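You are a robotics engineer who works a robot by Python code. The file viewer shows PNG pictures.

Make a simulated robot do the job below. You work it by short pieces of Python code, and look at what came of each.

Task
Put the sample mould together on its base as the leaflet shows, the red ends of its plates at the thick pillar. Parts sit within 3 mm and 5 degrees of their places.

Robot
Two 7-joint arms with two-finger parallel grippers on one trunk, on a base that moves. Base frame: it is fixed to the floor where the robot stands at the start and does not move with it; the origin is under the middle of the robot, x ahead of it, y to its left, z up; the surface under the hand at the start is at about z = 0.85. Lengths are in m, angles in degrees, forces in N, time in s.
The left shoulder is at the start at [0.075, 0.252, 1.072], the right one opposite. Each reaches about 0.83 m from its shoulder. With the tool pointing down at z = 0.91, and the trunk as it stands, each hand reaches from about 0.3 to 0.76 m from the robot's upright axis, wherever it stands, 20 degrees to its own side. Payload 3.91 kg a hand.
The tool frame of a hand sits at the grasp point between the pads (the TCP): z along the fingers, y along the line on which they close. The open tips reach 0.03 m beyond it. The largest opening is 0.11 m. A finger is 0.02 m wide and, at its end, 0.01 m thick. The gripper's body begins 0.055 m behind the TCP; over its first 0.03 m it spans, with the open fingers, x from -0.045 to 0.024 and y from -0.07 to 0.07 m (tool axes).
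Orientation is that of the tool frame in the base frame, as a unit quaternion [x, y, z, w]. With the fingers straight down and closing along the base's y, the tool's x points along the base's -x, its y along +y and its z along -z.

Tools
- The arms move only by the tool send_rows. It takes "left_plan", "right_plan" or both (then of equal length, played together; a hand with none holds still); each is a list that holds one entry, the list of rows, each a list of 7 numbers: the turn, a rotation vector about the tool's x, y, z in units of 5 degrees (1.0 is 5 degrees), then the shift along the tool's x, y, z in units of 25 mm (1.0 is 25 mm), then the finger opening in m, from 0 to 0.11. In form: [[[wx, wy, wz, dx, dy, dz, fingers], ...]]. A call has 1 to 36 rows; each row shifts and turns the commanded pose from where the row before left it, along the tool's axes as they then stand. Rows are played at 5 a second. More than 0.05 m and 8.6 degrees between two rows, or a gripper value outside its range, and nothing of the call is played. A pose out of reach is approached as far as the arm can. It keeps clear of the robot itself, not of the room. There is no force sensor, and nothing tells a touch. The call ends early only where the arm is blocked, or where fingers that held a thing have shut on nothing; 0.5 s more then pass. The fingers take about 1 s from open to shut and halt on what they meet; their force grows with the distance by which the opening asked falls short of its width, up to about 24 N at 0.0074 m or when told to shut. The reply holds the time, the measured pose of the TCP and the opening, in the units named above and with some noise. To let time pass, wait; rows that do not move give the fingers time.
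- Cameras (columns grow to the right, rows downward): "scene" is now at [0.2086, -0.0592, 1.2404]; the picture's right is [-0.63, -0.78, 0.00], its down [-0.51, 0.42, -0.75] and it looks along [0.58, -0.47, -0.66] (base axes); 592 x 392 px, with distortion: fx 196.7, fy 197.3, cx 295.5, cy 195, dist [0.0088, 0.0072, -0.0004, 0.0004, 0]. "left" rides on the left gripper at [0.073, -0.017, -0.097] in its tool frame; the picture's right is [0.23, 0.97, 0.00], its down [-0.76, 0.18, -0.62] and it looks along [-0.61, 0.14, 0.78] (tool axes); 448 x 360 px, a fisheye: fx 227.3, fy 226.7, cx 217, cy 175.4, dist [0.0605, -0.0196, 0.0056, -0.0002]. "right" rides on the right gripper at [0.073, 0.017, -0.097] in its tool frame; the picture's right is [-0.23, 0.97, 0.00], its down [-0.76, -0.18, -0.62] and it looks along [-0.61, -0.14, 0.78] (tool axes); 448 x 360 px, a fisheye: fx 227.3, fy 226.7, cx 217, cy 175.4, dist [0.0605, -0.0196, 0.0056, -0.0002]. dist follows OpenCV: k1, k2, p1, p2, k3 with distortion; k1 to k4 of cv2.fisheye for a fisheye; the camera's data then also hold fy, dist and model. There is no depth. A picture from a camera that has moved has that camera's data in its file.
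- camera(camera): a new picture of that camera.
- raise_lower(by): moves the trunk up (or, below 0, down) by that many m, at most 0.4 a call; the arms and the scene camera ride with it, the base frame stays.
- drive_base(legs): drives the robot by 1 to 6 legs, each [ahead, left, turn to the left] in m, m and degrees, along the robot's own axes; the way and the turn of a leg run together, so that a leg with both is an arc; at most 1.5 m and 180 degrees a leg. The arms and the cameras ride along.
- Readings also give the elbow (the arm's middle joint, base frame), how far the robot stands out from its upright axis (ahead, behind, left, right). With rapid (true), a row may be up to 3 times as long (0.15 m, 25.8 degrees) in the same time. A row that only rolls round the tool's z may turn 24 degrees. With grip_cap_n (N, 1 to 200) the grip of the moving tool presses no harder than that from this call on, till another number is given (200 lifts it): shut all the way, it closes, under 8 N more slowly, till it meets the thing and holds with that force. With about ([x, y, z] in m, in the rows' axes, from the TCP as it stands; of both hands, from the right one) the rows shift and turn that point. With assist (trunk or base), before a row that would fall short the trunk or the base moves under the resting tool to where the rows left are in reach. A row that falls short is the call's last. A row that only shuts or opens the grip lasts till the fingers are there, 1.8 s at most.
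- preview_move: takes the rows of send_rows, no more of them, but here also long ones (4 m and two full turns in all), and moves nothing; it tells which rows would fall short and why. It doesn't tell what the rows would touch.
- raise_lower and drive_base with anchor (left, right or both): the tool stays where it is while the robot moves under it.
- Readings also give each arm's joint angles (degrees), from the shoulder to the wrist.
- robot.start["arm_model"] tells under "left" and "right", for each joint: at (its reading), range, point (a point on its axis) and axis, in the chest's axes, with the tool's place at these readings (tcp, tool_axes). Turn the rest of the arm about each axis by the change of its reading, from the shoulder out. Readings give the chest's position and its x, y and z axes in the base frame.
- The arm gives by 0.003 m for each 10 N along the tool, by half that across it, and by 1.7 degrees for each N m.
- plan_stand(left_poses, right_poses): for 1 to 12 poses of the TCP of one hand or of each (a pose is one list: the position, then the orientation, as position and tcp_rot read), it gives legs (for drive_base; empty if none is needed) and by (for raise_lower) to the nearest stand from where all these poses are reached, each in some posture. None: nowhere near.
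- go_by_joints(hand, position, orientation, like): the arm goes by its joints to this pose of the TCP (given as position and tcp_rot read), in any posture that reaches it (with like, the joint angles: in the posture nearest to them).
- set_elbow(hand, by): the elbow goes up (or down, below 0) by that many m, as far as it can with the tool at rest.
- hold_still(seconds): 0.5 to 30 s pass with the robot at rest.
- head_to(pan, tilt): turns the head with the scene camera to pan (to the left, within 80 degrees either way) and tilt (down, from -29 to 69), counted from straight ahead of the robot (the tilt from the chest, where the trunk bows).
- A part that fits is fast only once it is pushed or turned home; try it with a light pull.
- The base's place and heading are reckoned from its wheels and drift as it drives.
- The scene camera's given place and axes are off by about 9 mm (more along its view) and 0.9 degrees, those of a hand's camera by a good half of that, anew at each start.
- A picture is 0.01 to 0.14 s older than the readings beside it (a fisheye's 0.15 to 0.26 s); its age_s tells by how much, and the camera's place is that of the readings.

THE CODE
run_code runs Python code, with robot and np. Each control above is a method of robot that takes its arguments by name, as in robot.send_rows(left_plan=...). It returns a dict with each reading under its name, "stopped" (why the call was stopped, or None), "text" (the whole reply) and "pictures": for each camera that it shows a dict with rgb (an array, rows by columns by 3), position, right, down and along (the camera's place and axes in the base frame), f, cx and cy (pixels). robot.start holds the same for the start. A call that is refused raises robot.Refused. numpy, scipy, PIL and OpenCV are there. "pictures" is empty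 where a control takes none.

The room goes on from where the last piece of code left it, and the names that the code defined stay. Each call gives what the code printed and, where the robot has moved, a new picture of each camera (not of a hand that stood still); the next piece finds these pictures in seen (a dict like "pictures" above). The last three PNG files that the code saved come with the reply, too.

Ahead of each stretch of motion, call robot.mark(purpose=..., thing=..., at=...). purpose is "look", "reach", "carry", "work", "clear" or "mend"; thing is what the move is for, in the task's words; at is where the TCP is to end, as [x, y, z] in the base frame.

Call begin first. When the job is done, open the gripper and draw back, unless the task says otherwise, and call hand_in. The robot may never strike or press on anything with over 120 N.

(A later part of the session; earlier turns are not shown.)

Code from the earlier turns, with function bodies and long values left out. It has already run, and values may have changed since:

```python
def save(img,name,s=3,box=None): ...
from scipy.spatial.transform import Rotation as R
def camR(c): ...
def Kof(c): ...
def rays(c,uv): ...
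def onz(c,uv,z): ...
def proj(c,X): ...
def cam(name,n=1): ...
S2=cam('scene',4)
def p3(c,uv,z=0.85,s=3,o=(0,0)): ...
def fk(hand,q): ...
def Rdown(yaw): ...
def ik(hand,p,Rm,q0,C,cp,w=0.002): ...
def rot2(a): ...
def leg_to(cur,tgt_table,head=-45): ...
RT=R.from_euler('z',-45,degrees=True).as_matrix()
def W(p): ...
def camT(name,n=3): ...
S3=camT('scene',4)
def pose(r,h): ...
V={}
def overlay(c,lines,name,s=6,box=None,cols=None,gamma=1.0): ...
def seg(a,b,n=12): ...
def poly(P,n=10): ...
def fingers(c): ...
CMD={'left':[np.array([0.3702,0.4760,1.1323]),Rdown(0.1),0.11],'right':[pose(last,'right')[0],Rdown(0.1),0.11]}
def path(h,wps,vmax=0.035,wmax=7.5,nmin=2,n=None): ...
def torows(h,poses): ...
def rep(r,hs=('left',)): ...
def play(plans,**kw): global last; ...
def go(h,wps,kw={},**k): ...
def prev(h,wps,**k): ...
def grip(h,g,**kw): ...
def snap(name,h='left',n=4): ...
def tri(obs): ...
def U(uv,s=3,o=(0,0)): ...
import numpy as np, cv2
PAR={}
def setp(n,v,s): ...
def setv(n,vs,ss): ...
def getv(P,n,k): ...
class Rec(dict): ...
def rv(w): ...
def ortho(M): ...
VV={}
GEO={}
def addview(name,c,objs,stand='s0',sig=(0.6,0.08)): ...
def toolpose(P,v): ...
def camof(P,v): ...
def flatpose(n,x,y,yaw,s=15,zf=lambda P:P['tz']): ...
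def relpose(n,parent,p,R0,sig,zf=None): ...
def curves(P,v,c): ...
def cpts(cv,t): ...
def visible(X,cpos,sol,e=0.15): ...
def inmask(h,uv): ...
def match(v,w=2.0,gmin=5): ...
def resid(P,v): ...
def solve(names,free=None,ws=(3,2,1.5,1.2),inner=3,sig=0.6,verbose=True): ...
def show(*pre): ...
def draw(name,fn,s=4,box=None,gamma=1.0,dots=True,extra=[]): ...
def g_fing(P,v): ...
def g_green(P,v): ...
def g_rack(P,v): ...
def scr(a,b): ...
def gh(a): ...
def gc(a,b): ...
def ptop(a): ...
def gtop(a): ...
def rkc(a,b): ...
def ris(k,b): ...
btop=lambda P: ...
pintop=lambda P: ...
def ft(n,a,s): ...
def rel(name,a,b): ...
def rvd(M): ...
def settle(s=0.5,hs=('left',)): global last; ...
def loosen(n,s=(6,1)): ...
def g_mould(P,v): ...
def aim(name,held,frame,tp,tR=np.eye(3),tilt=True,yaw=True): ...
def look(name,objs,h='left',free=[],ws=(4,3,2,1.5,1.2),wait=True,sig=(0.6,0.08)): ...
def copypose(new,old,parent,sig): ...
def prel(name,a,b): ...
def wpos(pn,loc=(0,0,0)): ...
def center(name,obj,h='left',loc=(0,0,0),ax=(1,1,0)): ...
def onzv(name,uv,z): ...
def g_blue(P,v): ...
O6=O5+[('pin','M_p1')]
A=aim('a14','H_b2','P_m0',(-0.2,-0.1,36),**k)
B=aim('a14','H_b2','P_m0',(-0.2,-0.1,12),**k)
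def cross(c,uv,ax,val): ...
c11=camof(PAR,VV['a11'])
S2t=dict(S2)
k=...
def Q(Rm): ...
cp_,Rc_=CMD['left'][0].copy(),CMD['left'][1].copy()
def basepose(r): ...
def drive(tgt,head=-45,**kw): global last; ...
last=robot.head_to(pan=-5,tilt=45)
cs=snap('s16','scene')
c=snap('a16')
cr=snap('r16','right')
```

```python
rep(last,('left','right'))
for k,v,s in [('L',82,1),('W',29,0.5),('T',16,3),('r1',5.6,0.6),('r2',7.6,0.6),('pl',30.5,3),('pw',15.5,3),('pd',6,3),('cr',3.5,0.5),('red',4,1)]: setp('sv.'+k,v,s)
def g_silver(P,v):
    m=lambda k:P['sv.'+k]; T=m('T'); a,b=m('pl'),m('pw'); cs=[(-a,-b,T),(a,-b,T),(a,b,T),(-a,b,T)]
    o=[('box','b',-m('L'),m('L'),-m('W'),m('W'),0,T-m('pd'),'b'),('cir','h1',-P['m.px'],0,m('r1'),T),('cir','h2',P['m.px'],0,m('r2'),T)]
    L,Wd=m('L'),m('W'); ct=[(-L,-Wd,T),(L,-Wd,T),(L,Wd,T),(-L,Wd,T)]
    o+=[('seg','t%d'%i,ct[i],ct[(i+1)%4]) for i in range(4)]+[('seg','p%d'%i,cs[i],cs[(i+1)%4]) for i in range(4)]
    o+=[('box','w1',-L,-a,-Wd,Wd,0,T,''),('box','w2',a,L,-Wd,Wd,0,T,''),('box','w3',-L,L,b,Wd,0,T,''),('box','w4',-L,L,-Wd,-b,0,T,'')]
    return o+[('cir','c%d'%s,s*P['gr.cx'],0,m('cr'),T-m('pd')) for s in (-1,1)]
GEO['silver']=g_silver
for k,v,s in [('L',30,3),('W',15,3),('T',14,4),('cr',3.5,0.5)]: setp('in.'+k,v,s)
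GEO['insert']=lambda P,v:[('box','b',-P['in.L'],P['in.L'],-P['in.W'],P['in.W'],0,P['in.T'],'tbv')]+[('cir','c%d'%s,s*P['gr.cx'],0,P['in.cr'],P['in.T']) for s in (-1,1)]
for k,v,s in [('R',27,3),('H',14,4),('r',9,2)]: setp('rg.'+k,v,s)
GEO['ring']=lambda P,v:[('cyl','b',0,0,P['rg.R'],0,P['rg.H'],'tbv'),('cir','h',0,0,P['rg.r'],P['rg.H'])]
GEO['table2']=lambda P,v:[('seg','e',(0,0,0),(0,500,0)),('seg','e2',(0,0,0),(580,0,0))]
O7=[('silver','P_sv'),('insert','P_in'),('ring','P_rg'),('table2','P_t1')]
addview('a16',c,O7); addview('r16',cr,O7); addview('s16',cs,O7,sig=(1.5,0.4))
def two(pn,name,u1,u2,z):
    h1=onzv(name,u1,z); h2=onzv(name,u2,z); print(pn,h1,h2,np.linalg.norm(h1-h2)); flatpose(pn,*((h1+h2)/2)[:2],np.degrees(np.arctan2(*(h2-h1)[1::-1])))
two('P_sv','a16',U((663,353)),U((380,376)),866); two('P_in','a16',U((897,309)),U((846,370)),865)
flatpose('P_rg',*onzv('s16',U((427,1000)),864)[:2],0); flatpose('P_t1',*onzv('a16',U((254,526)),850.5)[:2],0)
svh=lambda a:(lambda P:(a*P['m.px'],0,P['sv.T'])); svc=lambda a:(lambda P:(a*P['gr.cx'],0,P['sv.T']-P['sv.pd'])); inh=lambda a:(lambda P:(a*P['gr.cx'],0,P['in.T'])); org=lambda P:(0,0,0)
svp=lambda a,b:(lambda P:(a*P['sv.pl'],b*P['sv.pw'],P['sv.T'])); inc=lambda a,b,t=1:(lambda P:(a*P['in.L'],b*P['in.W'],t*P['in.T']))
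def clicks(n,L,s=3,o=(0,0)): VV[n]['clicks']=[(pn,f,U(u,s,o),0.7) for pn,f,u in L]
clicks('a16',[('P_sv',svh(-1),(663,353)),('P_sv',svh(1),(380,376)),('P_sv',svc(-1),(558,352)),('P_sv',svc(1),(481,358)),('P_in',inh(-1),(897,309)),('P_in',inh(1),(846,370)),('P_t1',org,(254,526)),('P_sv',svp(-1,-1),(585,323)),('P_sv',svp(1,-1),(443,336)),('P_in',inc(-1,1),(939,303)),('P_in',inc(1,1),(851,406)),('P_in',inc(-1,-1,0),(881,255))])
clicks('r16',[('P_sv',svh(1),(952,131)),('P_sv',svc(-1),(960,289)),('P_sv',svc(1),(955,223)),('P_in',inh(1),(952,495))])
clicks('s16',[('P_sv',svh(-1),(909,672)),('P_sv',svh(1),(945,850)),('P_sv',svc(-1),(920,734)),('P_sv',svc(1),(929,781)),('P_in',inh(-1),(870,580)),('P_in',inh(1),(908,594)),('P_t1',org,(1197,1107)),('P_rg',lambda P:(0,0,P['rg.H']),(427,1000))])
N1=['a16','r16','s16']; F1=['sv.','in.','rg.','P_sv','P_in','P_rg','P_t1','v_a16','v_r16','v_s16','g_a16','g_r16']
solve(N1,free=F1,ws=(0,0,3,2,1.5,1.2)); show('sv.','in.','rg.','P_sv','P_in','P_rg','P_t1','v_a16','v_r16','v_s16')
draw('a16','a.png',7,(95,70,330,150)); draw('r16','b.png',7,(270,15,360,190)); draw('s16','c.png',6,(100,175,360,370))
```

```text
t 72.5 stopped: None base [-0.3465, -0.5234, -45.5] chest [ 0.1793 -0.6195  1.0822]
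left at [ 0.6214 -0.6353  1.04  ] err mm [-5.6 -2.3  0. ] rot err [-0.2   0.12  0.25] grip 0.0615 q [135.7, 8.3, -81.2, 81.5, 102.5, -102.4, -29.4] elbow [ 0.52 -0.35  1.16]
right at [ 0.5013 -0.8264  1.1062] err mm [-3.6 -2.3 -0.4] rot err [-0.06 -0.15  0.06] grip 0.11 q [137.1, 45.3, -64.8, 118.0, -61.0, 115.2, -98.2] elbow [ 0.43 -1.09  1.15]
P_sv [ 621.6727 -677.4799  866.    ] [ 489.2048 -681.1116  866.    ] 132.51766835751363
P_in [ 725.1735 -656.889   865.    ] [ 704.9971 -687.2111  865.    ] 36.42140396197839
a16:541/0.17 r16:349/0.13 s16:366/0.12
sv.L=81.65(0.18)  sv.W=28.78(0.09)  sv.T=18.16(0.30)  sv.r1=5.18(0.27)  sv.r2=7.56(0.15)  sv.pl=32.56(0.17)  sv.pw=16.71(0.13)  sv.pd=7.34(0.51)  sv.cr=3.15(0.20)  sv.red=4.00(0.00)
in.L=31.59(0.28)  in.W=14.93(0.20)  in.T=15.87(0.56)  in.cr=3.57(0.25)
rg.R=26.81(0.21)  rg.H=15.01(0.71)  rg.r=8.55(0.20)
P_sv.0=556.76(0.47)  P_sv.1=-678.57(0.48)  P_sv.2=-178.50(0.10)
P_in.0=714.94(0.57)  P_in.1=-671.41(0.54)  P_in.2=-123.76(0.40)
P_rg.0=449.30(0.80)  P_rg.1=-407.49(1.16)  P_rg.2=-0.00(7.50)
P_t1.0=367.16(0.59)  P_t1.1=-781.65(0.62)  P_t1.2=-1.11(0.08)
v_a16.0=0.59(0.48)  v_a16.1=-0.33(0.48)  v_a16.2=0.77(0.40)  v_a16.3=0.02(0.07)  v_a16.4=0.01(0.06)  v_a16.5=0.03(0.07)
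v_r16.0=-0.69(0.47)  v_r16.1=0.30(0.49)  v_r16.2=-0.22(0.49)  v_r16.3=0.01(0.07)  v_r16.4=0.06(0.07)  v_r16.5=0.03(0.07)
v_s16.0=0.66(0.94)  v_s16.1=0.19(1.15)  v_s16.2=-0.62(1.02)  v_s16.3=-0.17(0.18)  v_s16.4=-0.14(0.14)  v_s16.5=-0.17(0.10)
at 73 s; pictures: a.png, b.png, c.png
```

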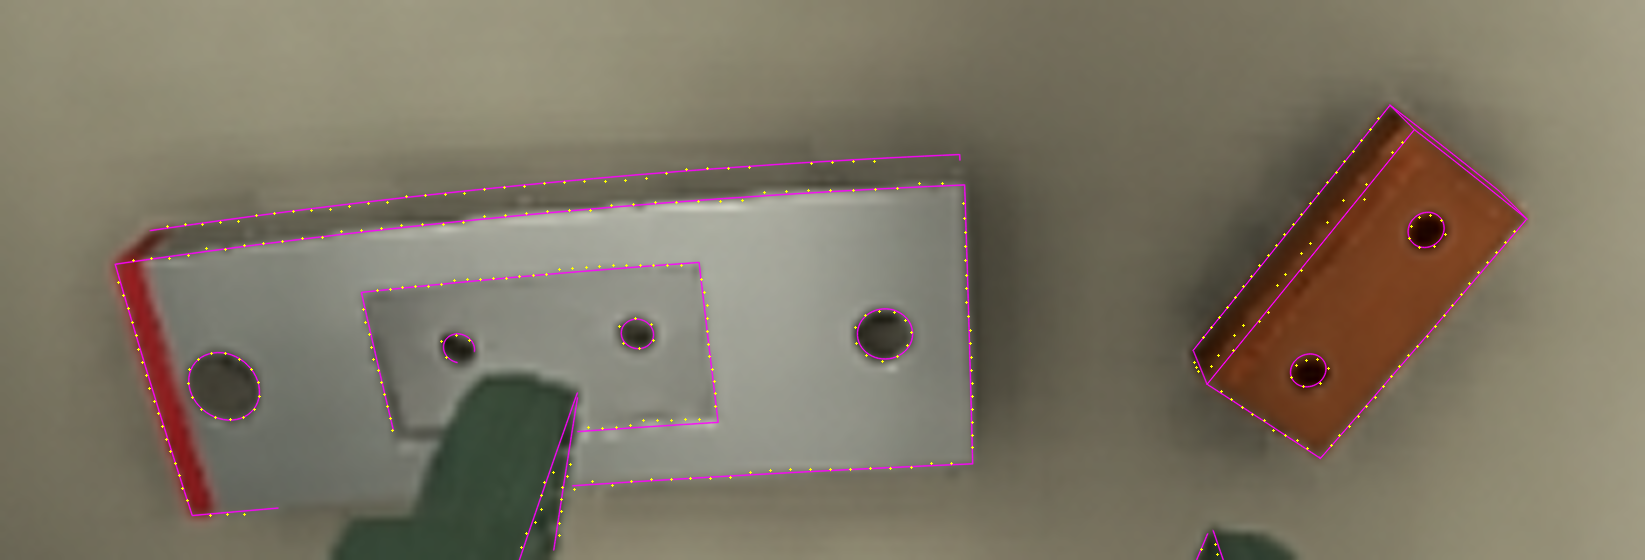

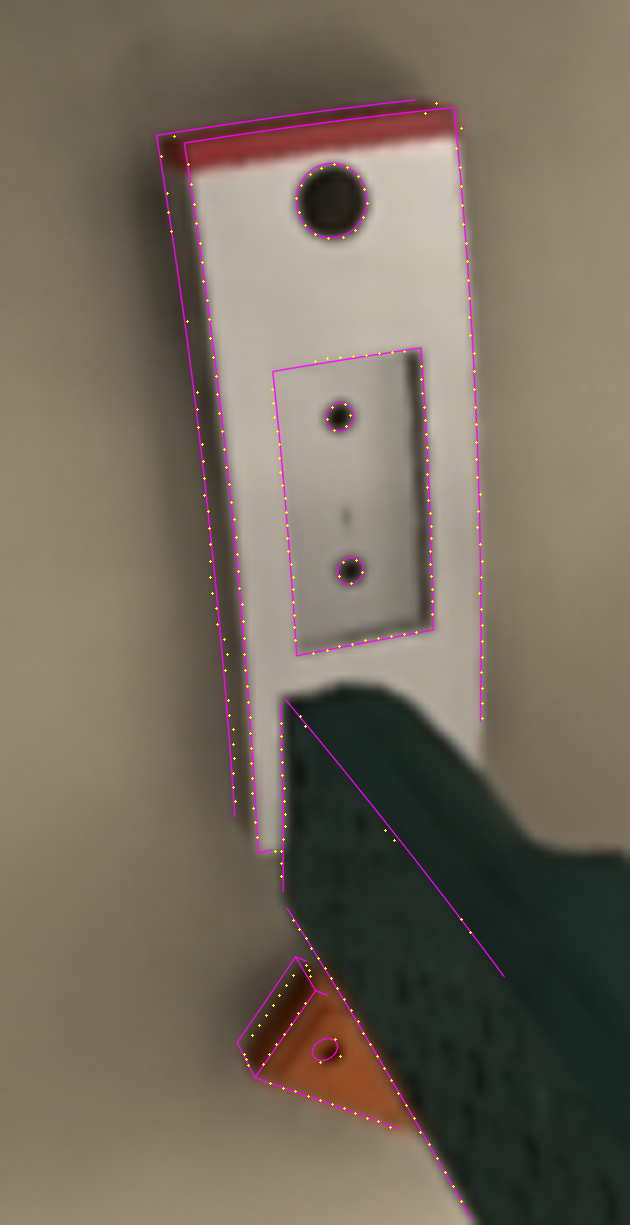

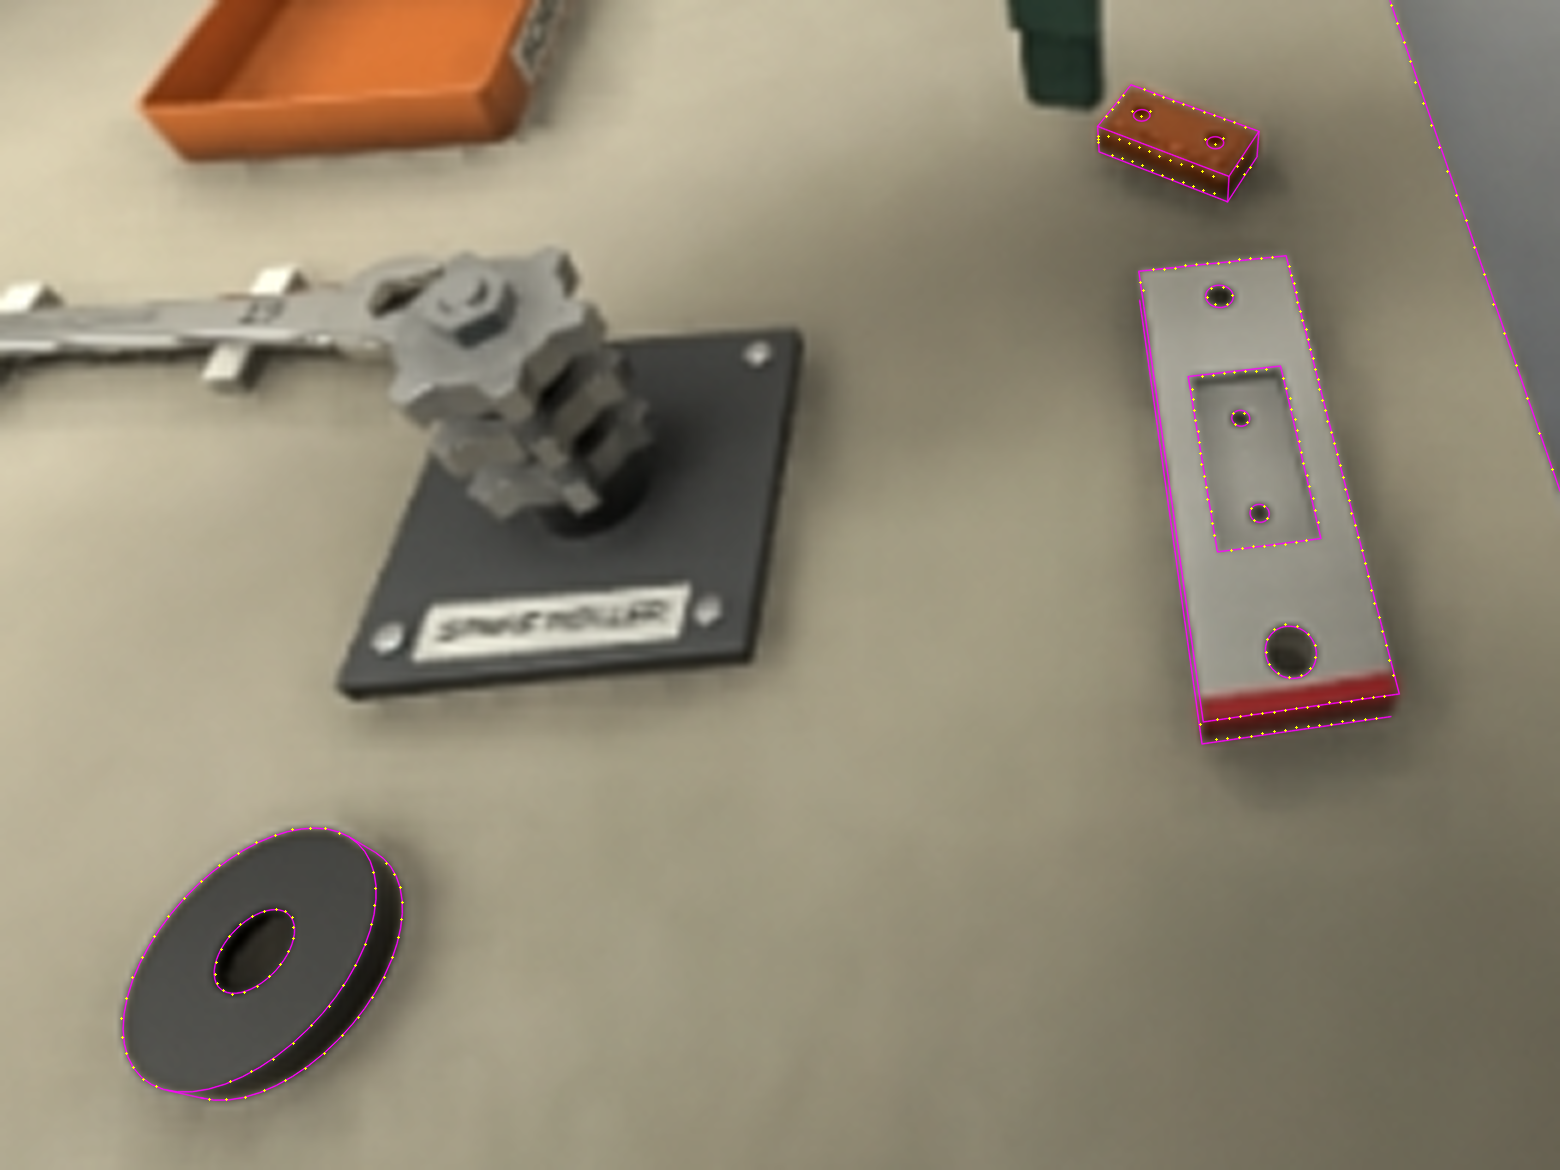

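```python
def sync(name):
    v=VV[name]; p,M=toolpose(PAR,v); h=v['h']; CMD[h][0]=p/1000-np.array([0,0,0.0008]); CMD[h][1]=M.copy(); v['c']['cp']=CMD[h][0].copy(); v['c']['cR']=M.copy()
sync('a16'); sync('r16')
A=aim('a16','tool','P_in',(0,0,80),Rdown(0)); B=aim('a16','tool','P_in',(0,0,38),Rdown(0))
prev('left',[A+(0.055,),B+(0.05,)])
robot.mark(purpose='reach',thing='insert',at=W(B[0]))
r=go('left',[A+(0.055,)],vmax=0.03)
c=look('a17',O7); N1.append('a17'); solve(N1,free=F1+['v_a17'],ws=(2,1.5,1.2)); show('in.','P_in','v_a17'); prel('a17','P_in','tool')
save(c['rgb'],'a.png',10,(170,55,280,170)); save(V['a16']['rgb'],'b.png',14,(255,78,325,145)); draw('a17','c.png',4,(0,0,330,230))
```

```text
8 rows: every row is in reach
t 74.3 stopped: None base [-0.3465, -0.5234, -45.5] chest [ 0.1794 -0.6195  1.0822]
left at [ 0.717  -0.6705  0.9302] err mm [2.1 0.9 0.7] rot err [0.13 0.34 0.24] grip 0.0556 q [125.1, -4.8, -86.5, 52.1, 90.9, -94.9, -65.9] elbow [ 0.52 -0.43  1.09]
t 74.8 stopped: None base [-0.3465, -0.5234, -45.5] chest [ 0.1793 -0.6195  1.0822]
left at [ 0.7168 -0.6704  0.9304] err mm [1.9 1.  0.9] rot err [0.07 0.09 0.24] grip 0.0556 q [125.2, -4.7, -86.5, 52.4, 90.9, -94.8, -65.7] elbow [ 0.53 -0.43  1.09]
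a17 cam in cmd frame [ 73.7 -18.1 -96.9]
a17:385/0.22
v_a17.0=-0.56(0.14)  v_a17.1=-0.62(0.16)  v_a17.2=0.79(0.23)  v_a17.3=-0.03(0.07)  v_a17.4=0.05(0.05)  v_a17.5=0.02(0.05)
a16:547/0.17 r16:350/0.13 s16:361/0.11 a17:379/0.16
in.L=31.51(0.14)  in.W=15.22(0.14)  in.T=15.00(0.38)  in.cr=3.41(0.17)
P_in.0=715.31(0.40)  P_in.1=-671.31(0.41)  P_in.2=-123.55(0.27)
v_a17.0=-0.27(0.41)  v_a17.1=-0.43(0.40)  v_a17.2=0.67(0.34)  v_a17.3=-0.02(0.07)  v_a17.4=0.04(0.06)  v_a17.5=0.01(0.06)
P_in in tool [-0.46  0.35 80.26] [   0.13 -179.96    0.2 ]
at 75 s; pictures: scene, left, a.png, b.png, c.png
```

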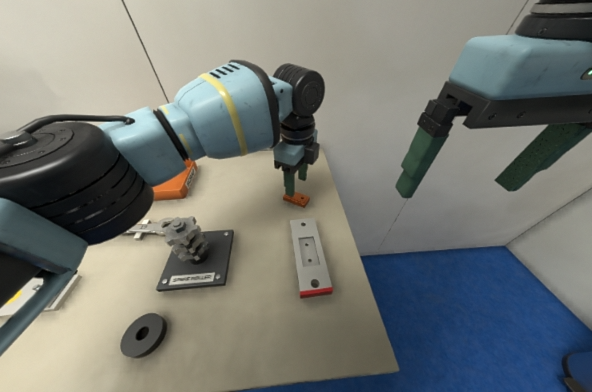

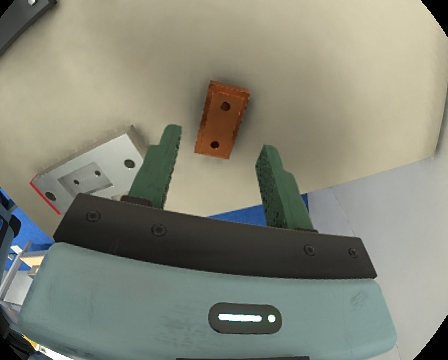

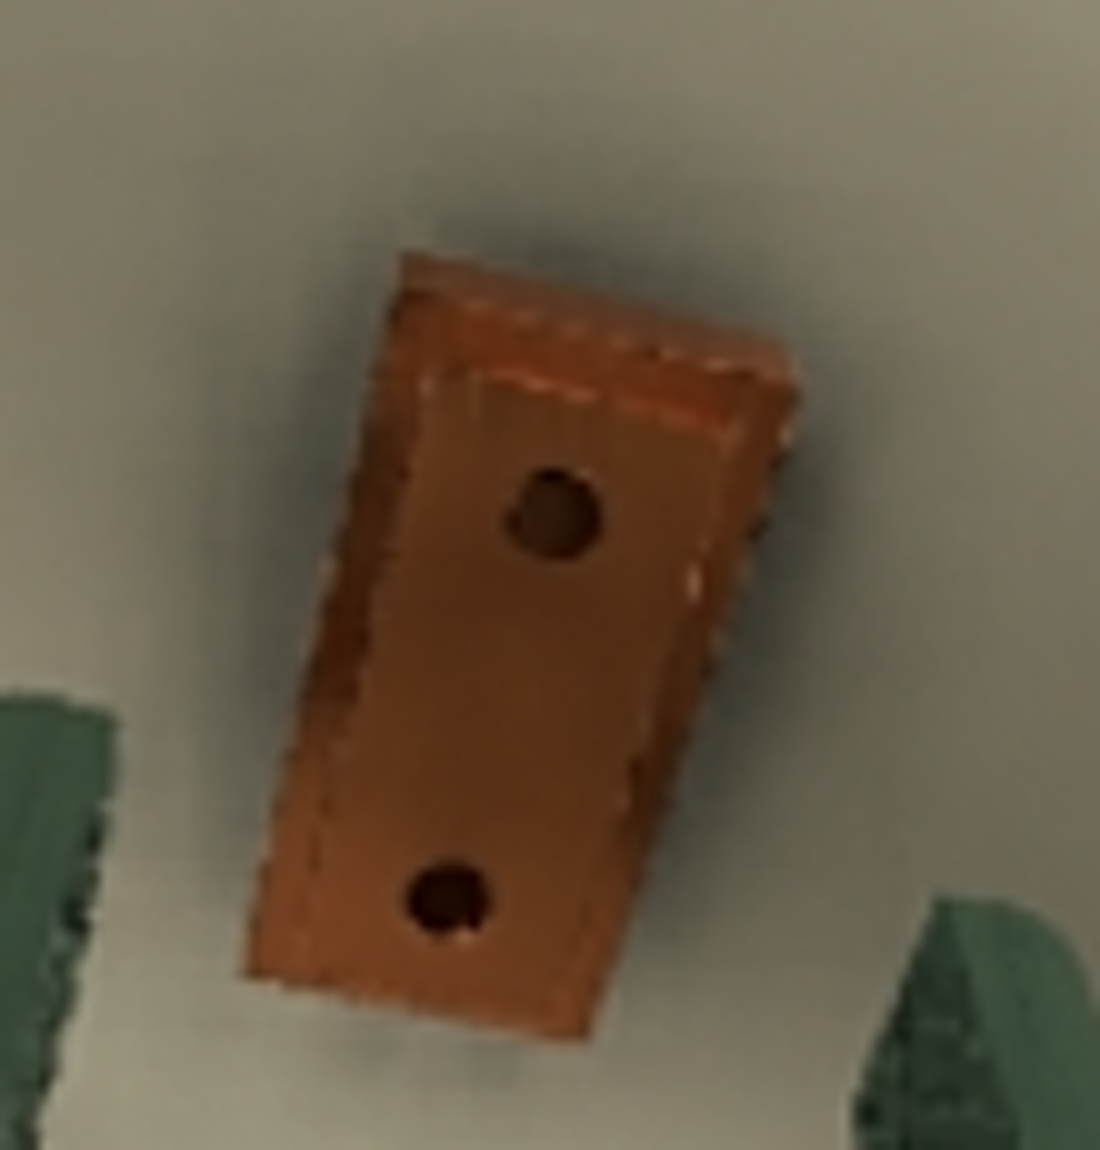

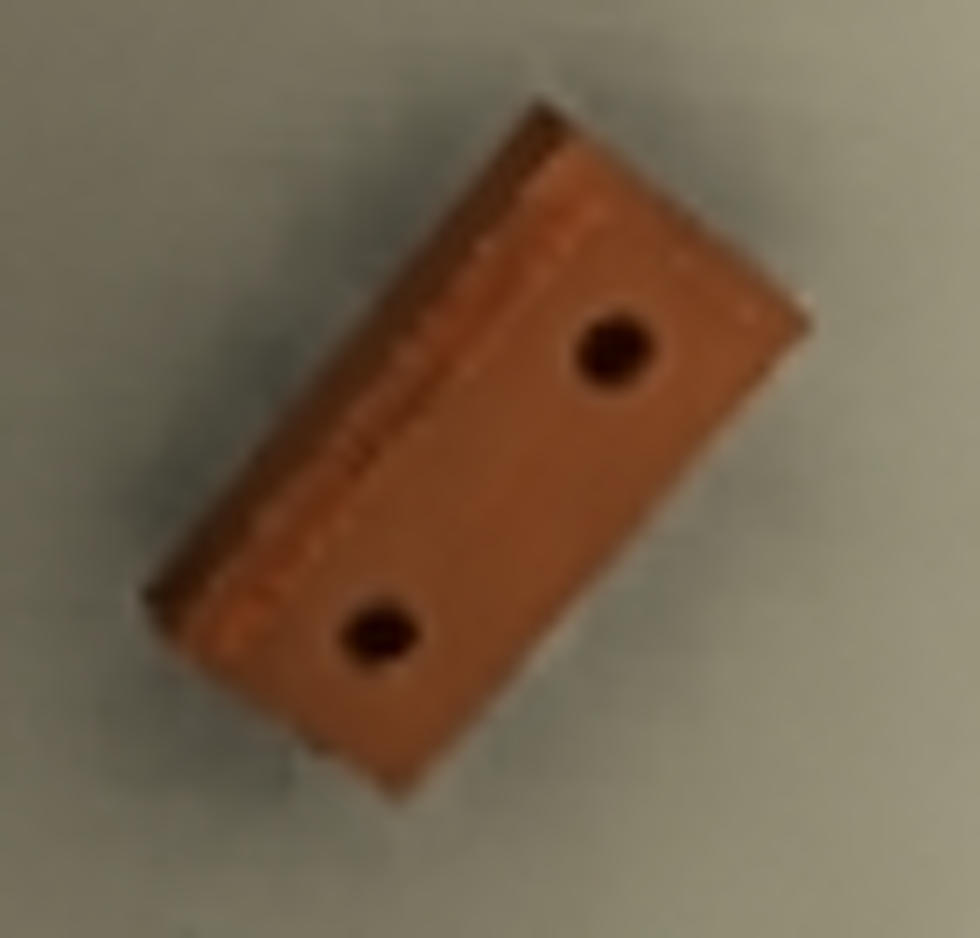

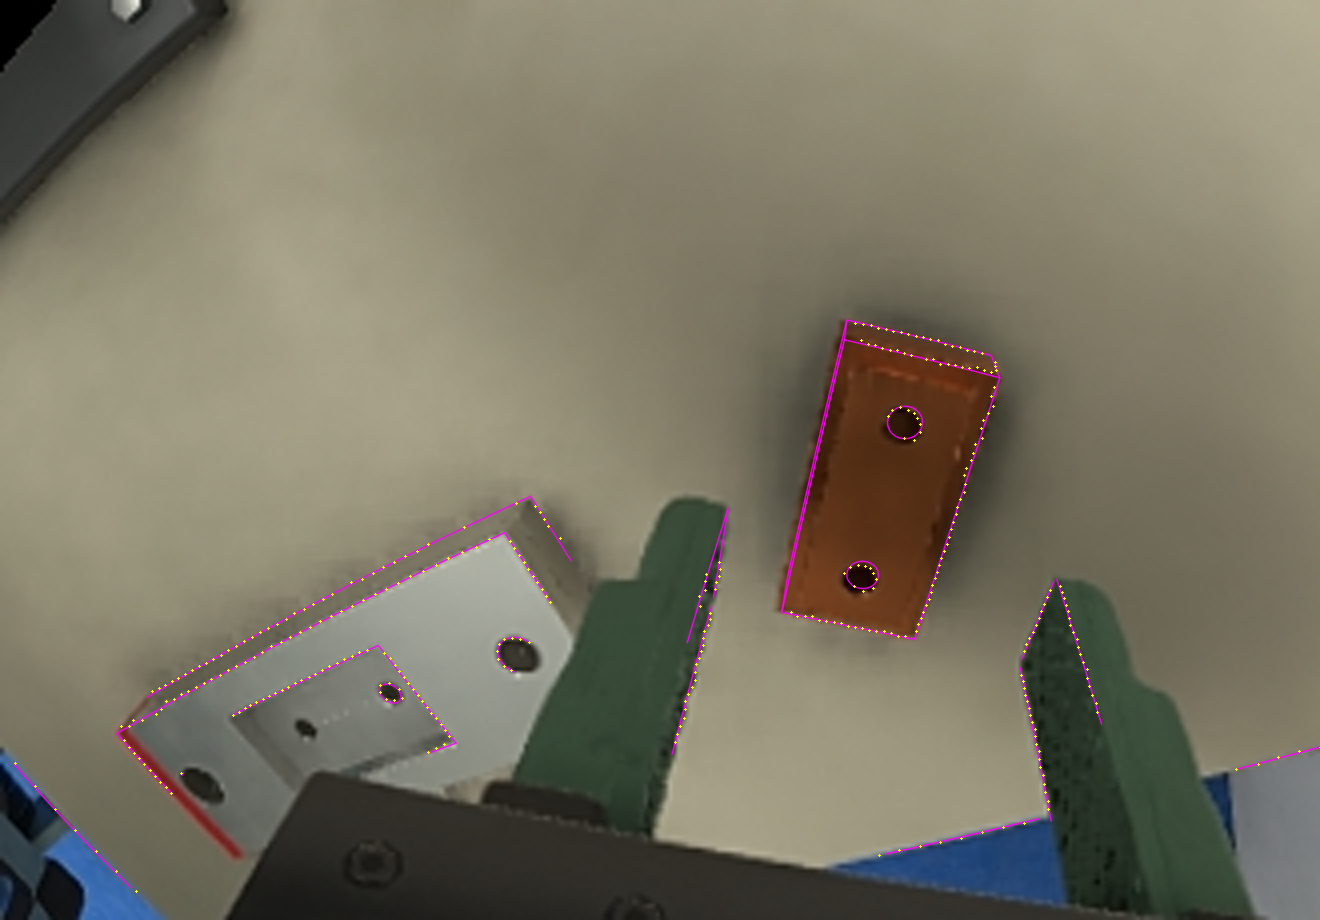

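```python
setp('in.L',32,1); setp('in.W',16,1); setp('in.T',13,3); setp('in.T2',17,3); setp('in.ch',4,1)
def g_insert(P,v):
    a,b,z=P['in.L']-P['in.ch'],P['in.W']-P['in.ch'],P['in.T2']
    return [('box','b',-P['in.L'],P['in.L'],-P['in.W'],P['in.W'],0,P['in.T'],'tbv'),('box','u',-a,a,-b,b,0,z,'t')]+[('cir','c%d'%s,s*P['gr.cx'],0,P['in.cr'],z) for s in (-1,1)]
GEO['insert']=g_insert
for n in N1: VV[n]['clicks']=[k for k in VV[n]['clicks'] if k[0]!='P_in']
inh=lambda a:(lambda P:(a*P['gr.cx'],0,P['in.T2']))
clicks('a17',[('P_in',inh(-1),(553,514)),('P_in',inh(1),(448,898)),('P_in',inc(1,-1),(243,975)),('P_in',inc(1,1),(588,1047)),('P_in',inc(-1,1),(803,388)),('P_in',inc(-1,-1,0),(402,250))],10,(170,55))
F1+=['v_a17','g_a17']
solve(N1,free=F1,ws=(2.5,2,2,1.5,1.2,1.2)); show('sv.','in.','P_in','P_sv','v_a17','v_a16'); prel('a17','P_in','tool')
draw('a17','c.png',6,(20,60,280,220),gamma=0.8); draw('a16','a.png',7,(95,70,330,150))
```

```text
a16:537/0.17 r16:348/0.14 s16:352/0.11 a17:460/0.16
sv.L=81.72(0.15)  sv.W=28.79(0.08)  sv.T=17.74(0.24)  sv.r1=5.20(0.18)  sv.r2=7.57(0.15)  sv.pl=32.65(0.15)  sv.pw=16.74(0.11)  sv.pd=7.80(0.39)  sv.cr=3.19(0.18)  sv.red=4.00(0.00)
in.L=31.69(0.14)  in.W=15.97(0.12)  in.T=14.08(0.39)  in.cr=3.55(0.11)  in.T2=17.12(0.41)  in.ch=4.05(0.15)
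P_in.0=714.94(0.40)  P_in.1=-671.16(0.42)  P_in.2=-123.44(0.22)
P_sv.0=556.78(0.39)  P_sv.1=-678.39(0.39)  P_sv.2=-178.54(0.08)
v_a17.0=-0.10(0.41)  v_a17.1=-0.35(0.40)  v_a17.2=0.77(0.34)  v_a17.3=-0.02(0.07)  v_a17.4=0.03(0.06)  v_a17.5=0.02(0.06)
v_a16.0=0.66(0.40)  v_a16.1=-0.09(0.40)  v_a16.2=0.63(0.37)  v_a16.3=0.03(0.06)  v_a16.4=0.01(0.06)  v_a16.5=0.03(0.06)
P_in in tool [-0.7  -0.13 80.36] [  -0.01 -179.97    0.2 ]
at 75 s; pictures: c.png, a.png
```

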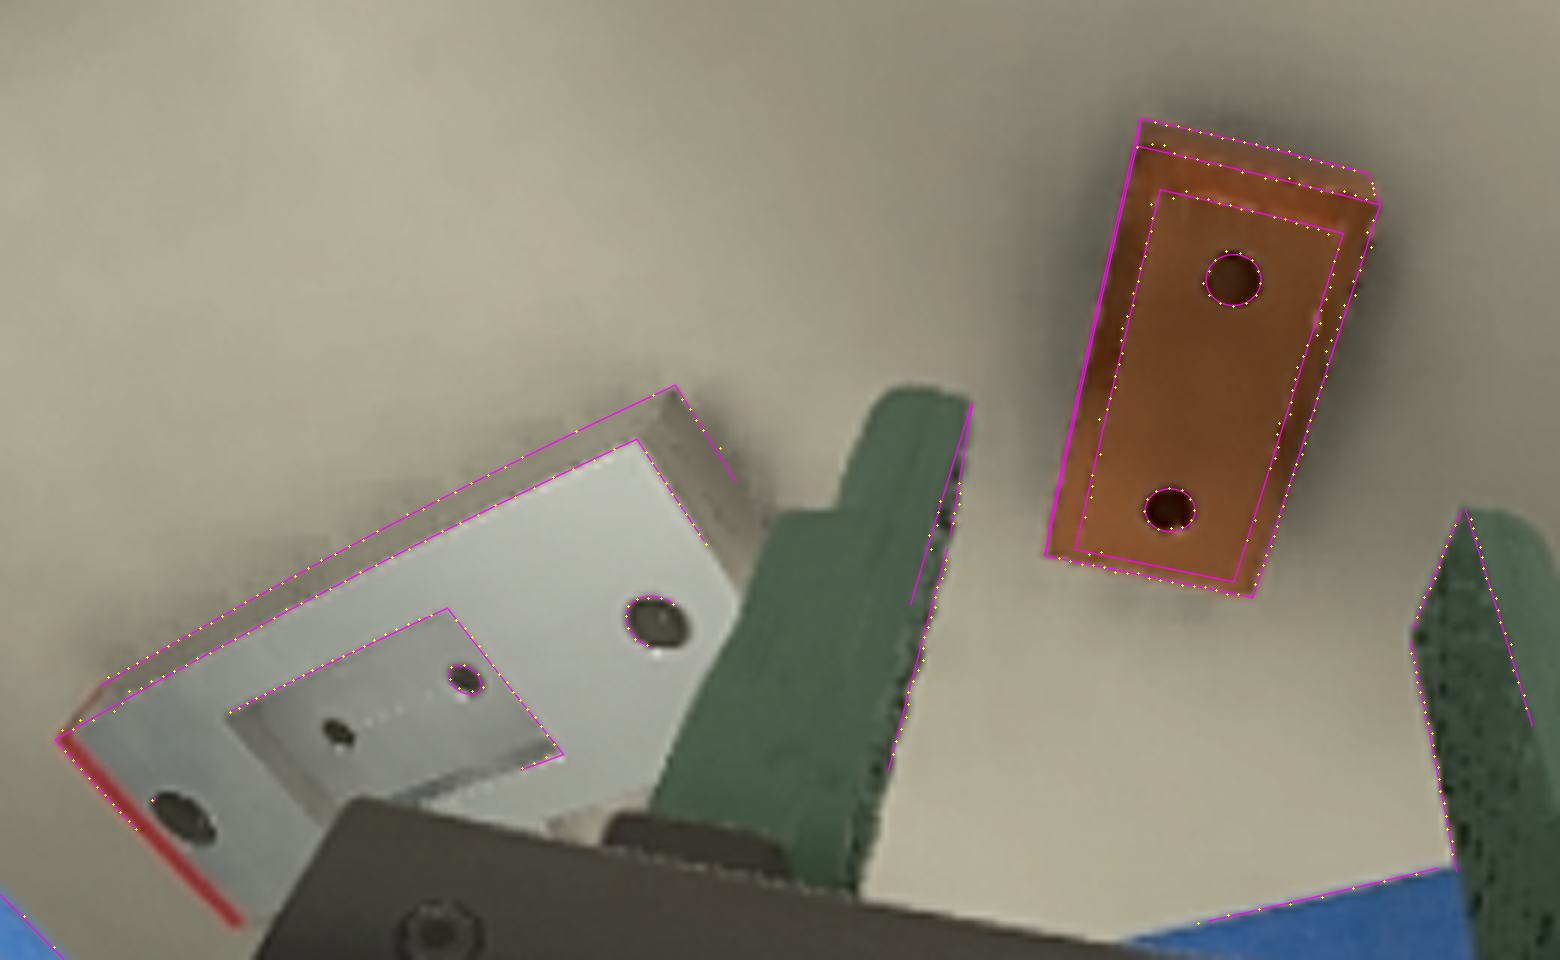

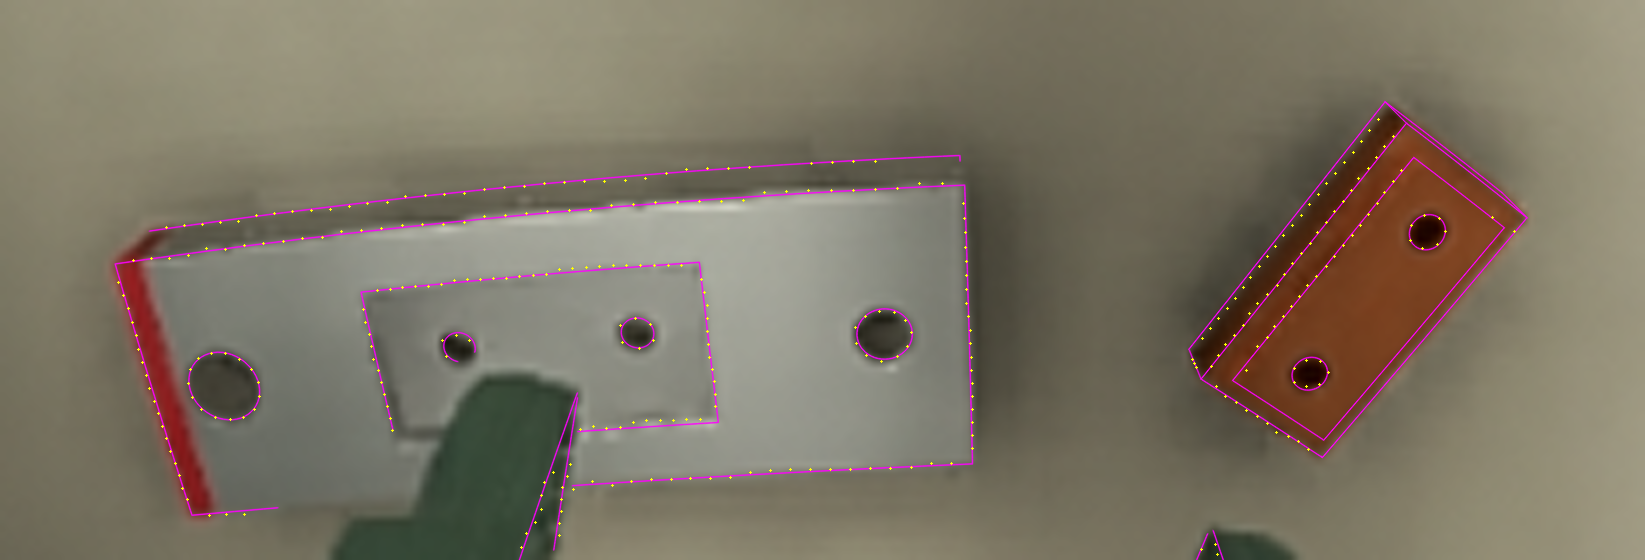

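```python
B=aim('a17','tool','P_in',(0,0,36.8),Rdown(0))
r=go('left',[B+(0.048,)],vmax=0.018)
c=look('a18',O7); N1.append('a18'); F1+=['v_a18','g_a18']; solve(N1,free=F1,ws=(2,1.5,1.2)); show('in.'); prel('a18','P_in','tool')
p,M=rel('a18','P_in','tool'); assert abs(p[1])<1.5 and 35<p[2]<38.3
r=grip('left',0.0); assert 0.028<r['left_grip_width']<0.034
pc,Rc_=CMD['left'][0].copy(),CMD['left'][1].copy()
wl=[(pc+[0,0,0.04],Rc_,0),((0.68,-0.59,1.025),Rdown(-113),0),((0.585,-0.365,1.035),Rdown(-91),0)]
A=aim('r16','tool','P_sv',(0,0,100),Rdown(180)); print(A[0])
wr=[A+(0.082,)]
pl=path('left',wl); n=len(pl); pr=[tuple(CMD['right'])]*4+path('right',wr,n=n-4)
print(robot.preview_move(left_plan=[torows('left',pl)],right_plan=[torows('right',pr)])['text'])
robot.mark(purpose='reach',thing='silver plate',at=W(A[0]-[0,0,0.066]))
r=play({'left':pl,'right':pr})
c=look('r19',[o_ for o_ in O7 if o_[0]!='insert'],'right'); prel('r19','P_sv','tool'); draw('r19','a.png',4,(60,0,448,270))
```

```text
t 75.9 stopped: None base [-0.3465, -0.5234, -45.5] chest [ 0.1788 -0.6184  1.0849]
left at [ 0.7128 -0.6708  0.8864] err mm [-1.4  1.   0.5] rot err [ 0.08 -0.2  -0.34] grip 0.0474 q [121.5, -4.1, -89.4, 54.3, 89.2, -90.4, -65.1] elbow [ 0.53 -0.42  1.07]
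t 76.4 stopped: None base [-0.3465, -0.5234, -45.5] chest [ 0.1788 -0.6184  1.0848]
left at [ 0.7128 -0.6708  0.8863] err mm [-1.5  1.1  0.4] rot err [ 0.08 -0.2  -0.34] grip 0.0474 q [121.4, -4.0, -89.3, 54.3, 89.2, -90.4, -65.1] elbow [ 0.53 -0.42  1.07]
a18 cam in cmd frame [ 72.1 -18.6 -97.5]
a18:412/0.20
v_a18.0=1.23(0.07)  v_a18.1=-0.40(0.10)  v_a18.2=0.50(0.16)  v_a18.3=-0.04(0.07)  v_a18.4=-0.00(0.04)  v_a18.5=0.06(0.04)
a16:537/0.18 r16:348/0.14 s16:356/0.11 a17:458/0.16 a18:413/0.19
in.L=31.60(0.11)  in.W=15.89(0.09)  in.T=14.18(0.28)  in.cr=3.57(0.07)  in.T2=17.14(0.28)  in.ch=4.00(0.11)
P_in in tool [ 1.08  0.49 36.42] [  0.81 179.89   0.44]
t 77.2 stopped: None base [-0.3465, -0.5234, -45.5] chest [ 0.1788 -0.6183  1.0849]
left at [ 0.7128 -0.6707  0.8864] err mm [-1.4  1.2  0.5] rot err [-0.01 -0.13 -0.34] grip 0.0316 q [121.4, -4.0, -89.3, 54.3, 89.2, -90.4, -65.1] elbow [ 0.53 -0.42  1.07]
[ 0.5567 -0.6784  0.9497]
every row is in reach
t 80.5 stopped: None base [-0.3465, -0.5234, -45.5] chest [ 0.1804 -0.6186  1.0823]
left at [ 0.5852 -0.364   1.034 ] err mm [ 0.2  1.  -1. ] rot err [ 0.06 -0.15 -0.06] grip 0.0316 q [138.3, 53.2, -83.8, 110.7, 106.6, -104.4, -30.4] elbow [ 0.41 -0.12  1.14]
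right at [ 0.5571 -0.6784  0.9495] err mm [ 0.4  0.  -0.2] rot err [-0.09 -0.02  0.01] grip 0.0829 q [129.8, 24.0, -87.4, 110.2, -80.9, 93.1, -95.4] elbow [ 0.51 -0.98  1.12]
t 81.0 stopped: None base [-0.3465, -0.5234, -45.5] chest [ 0.1803 -0.6186  1.0823]
right at [ 0.5573 -0.678   0.9496] err mm [ 0.6  0.5 -0.1] rot err [-0.09 -0.02  0.01] grip 0.0829 q [129.8, 23.9, -87.3, 110.1, -80.9, 93.0, -95.4] elbow [ 0.51 -0.98  1.12]
r19 cam in cmd frame [ 72.7  18.1 -99.2]
r19:445/0.17
v_r19.0=-0.27(0.13)  v_r19.1=-0.60(0.11)  v_r19.2=-0.32(0.15)  v_r19.3=0.02(0.07)  v_r19.4=0.01(0.07)  v_r19.5=-0.00(0.05)
P_sv in tool [  0.44   0.04 100.12] [179.98   0.08  -0.07]
at 81 s; pictures: scene, right, left, a.png
```

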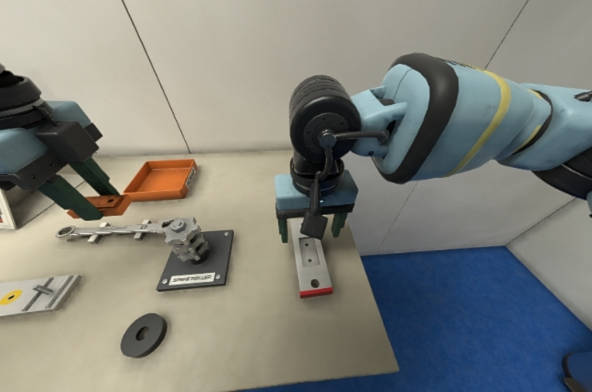

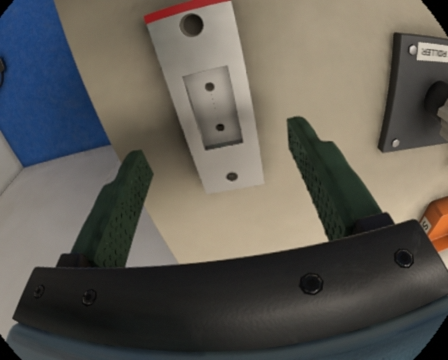

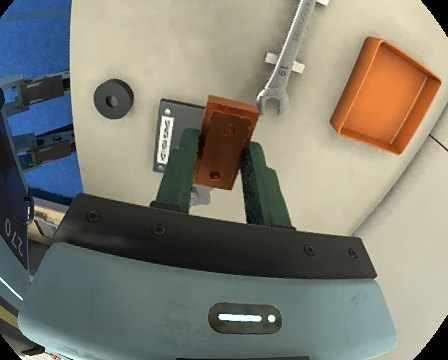

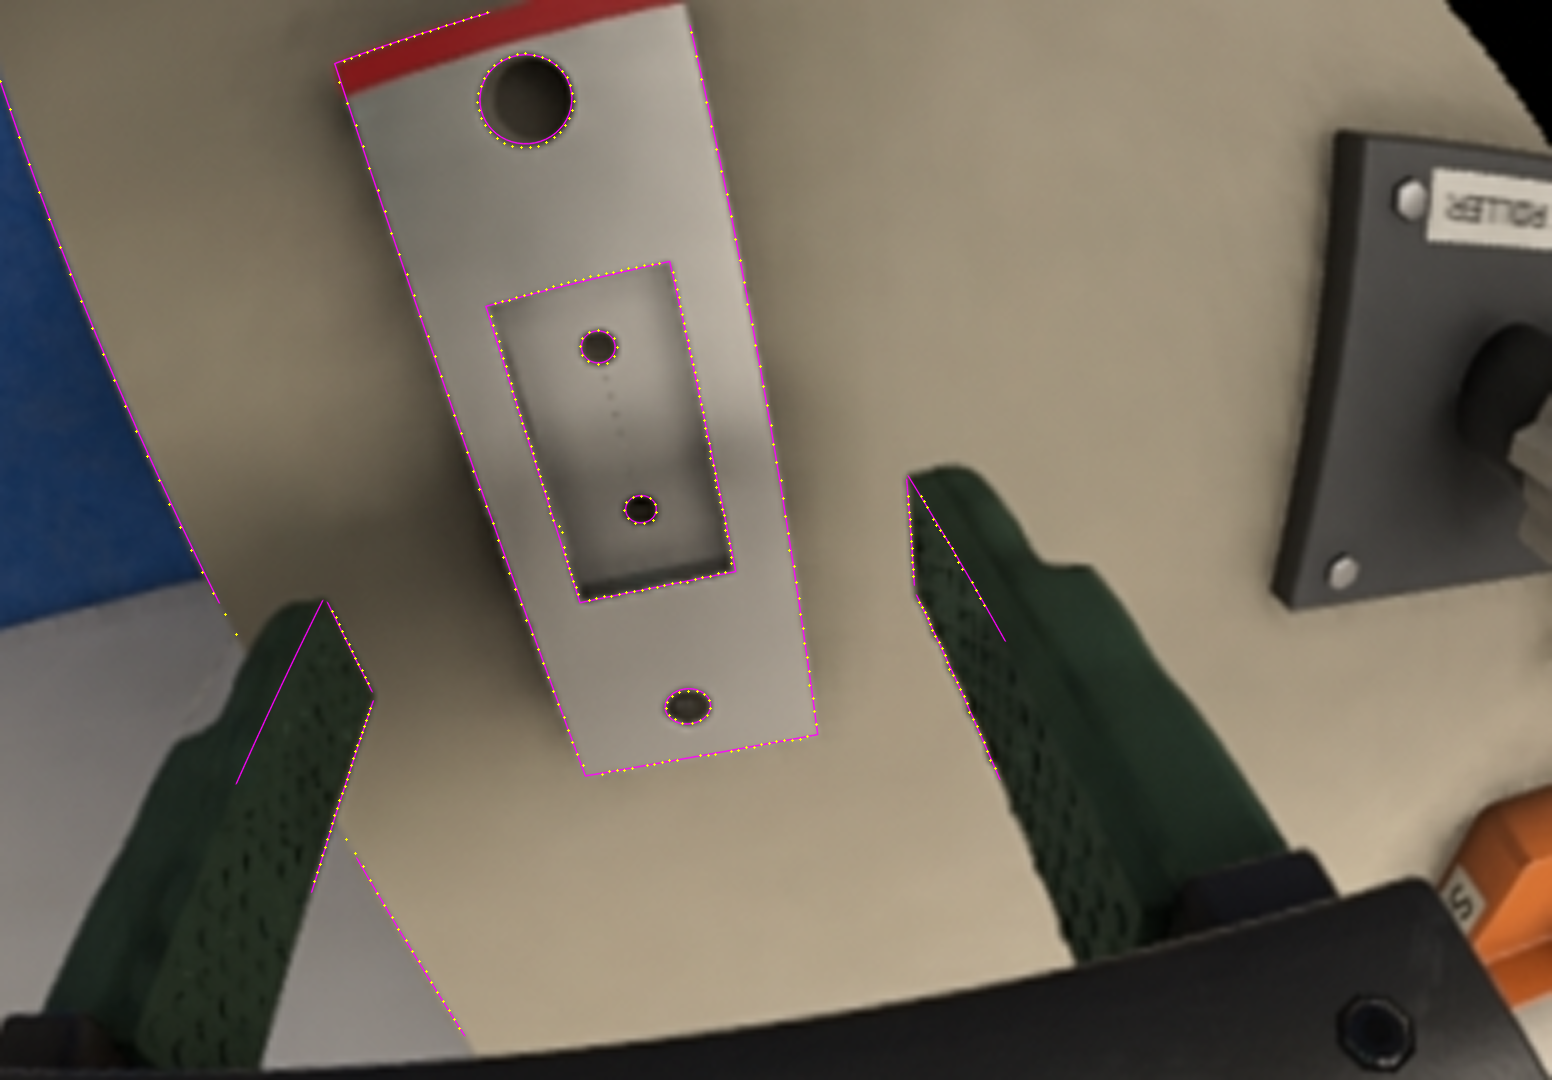

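```python
O8=[o_ for o_ in O7 if o_[0]!='insert']
B=aim('r19','tool','P_sv',(0,0,33.8),Rdown(180))
r=go('right',[B+(0.076,)],vmax=0.022)
c=look('r20',O8,'right'); prel('r20','P_sv','tool')
p,M=rel('r20','P_sv','tool'); assert abs(p[1])<1.5 and 31.5<p[2]<36
r=grip('right',0.0); assert 0.054<r['right_grip_width']<0.06
pc,Rc_=CMD['right'][0].copy(),CMD['right'][1].copy()
robot.mark(purpose='carry',thing='silver plate',at=W((0.599,0.288,0.934)))
wp=[(pc+[0,0,0.04],Rc_,0),((0.57,-0.66,1.04),Rdown(89),0)]
prev('right',wp); r=go('right',wp,vmax=0.025)
p[1]=0; relpose('H_s','tool',p,M,[1,1,2,2,2,1])
c=look('r21',[('silver','H_s'),('ring','P_rg'),('table2','P_t1')],'right',free=['H_s']); show('H_s'); draw('r21','a.png',4,(0,0,448,270))
```

```text
t 82.5 stopped: None base [-0.3465, -0.5234, -45.5] chest [ 0.1807 -0.6196  1.0823]
right at [ 0.558  -0.6773  0.8838] err mm [1.6 1.1 0.4] rot err [-0.05  0.08  0.17] grip 0.0751 q [124.4, 24.1, -92.7, 111.4, -88.1, 87.8, -94.8] elbow [ 0.51 -0.99  1.08]
t 83.0 stopped: None base [-0.3465, -0.5234, -45.5] chest [ 0.1807 -0.6196  1.0823]
right at [ 0.5579 -0.6773  0.8836] err mm [1.6 1.2 0.2] rot err [-0.05  0.08  0.17] grip 0.0751 q [124.4, 24.1, -92.7, 111.4, -88.1, 87.8, -94.8] elbow [ 0.51 -0.99  1.08]
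r20 cam in cmd frame [ 71.3  16.6 -97.6]
r20:400/0.26
v_r20.0=-1.27(0.06)  v_r20.1=-0.44(0.04)  v_r20.2=0.24(0.09)  v_r20.3=-0.08(0.06)  v_r20.4=0.10(0.06)  v_r20.5=-0.04(0.05)
P_sv in tool [ 0.01  0.5  33.71] [179.79   0.15   0.31]
t 84.1 stopped: None base [-0.3465, -0.5234, -45.5] chest [ 0.1807 -0.6196  1.0823]
right at [ 0.558  -0.6771  0.8836] err mm [1.7 1.3 0.2] rot err [-0.05  0.08  0.17] grip 0.0579 q [124.3, 24.1, -92.6, 111.3, -88.1, 87.8, -94.9] elbow [ 0.51 -0.99  1.08]
15 rows: right hand would fall short: row 14 (row 14: joint 6, 7 at its end (1 is at the shoulder); short by 0.005 m and 7.0 degrees; another posture of the arm reaches the last pose; with assist the robot looks for a place from which the rows are in reach)
t 87.4 stopped: None base [-0.3466, -0.5234, -45.5] chest [ 0.1797 -0.6188  1.0828]
right at [ 0.5661 -0.6628  1.0386] err mm [-3.9 -2.8 -1.4] rot err [-0.09 -0.21 -9.67] grip 0.0579 q [123.0, 15.4, -64.3, 101.1, -83.4, 115.3, -172.5] elbow [ 0.52 -0.94  1.09]
t 87.9 stopped: None base [-0.3465, -0.5234, -45.5] chest [ 0.18   -0.6187  1.0827]
right at [ 0.5664 -0.6628  1.0384] err mm [-3.6 -2.8 -1.6] rot err [-0.09 -0.21 -9.67] grip 0.0579 q [123.1, 15.5, -64.4, 101.1, -83.3, 115.3, -172.5] elbow [ 0.52 -0.94  1.09]
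r21 cam in cmd frame [ 72.1  33.  -96.7]
r21:456/0.18
v_r21.0=0.61(0.40)  v_r21.1=-0.18(0.32)  v_r21.2=-0.69(0.45)  v_r21.3=-0.07(0.07)  v_r21.4=-0.06(0.07)  v_r21.5=-0.03(0.05)
H_s.0=0.18(0.07)  H_s.1=0.17(0.08)  H_s.2=33.39(0.11)  H_s.3=0.30(0.29)  H_s.4=-0.10(0.09)  H_s.5=0.03(0.05)
at 88 s; pictures: scene, right, a.png
```

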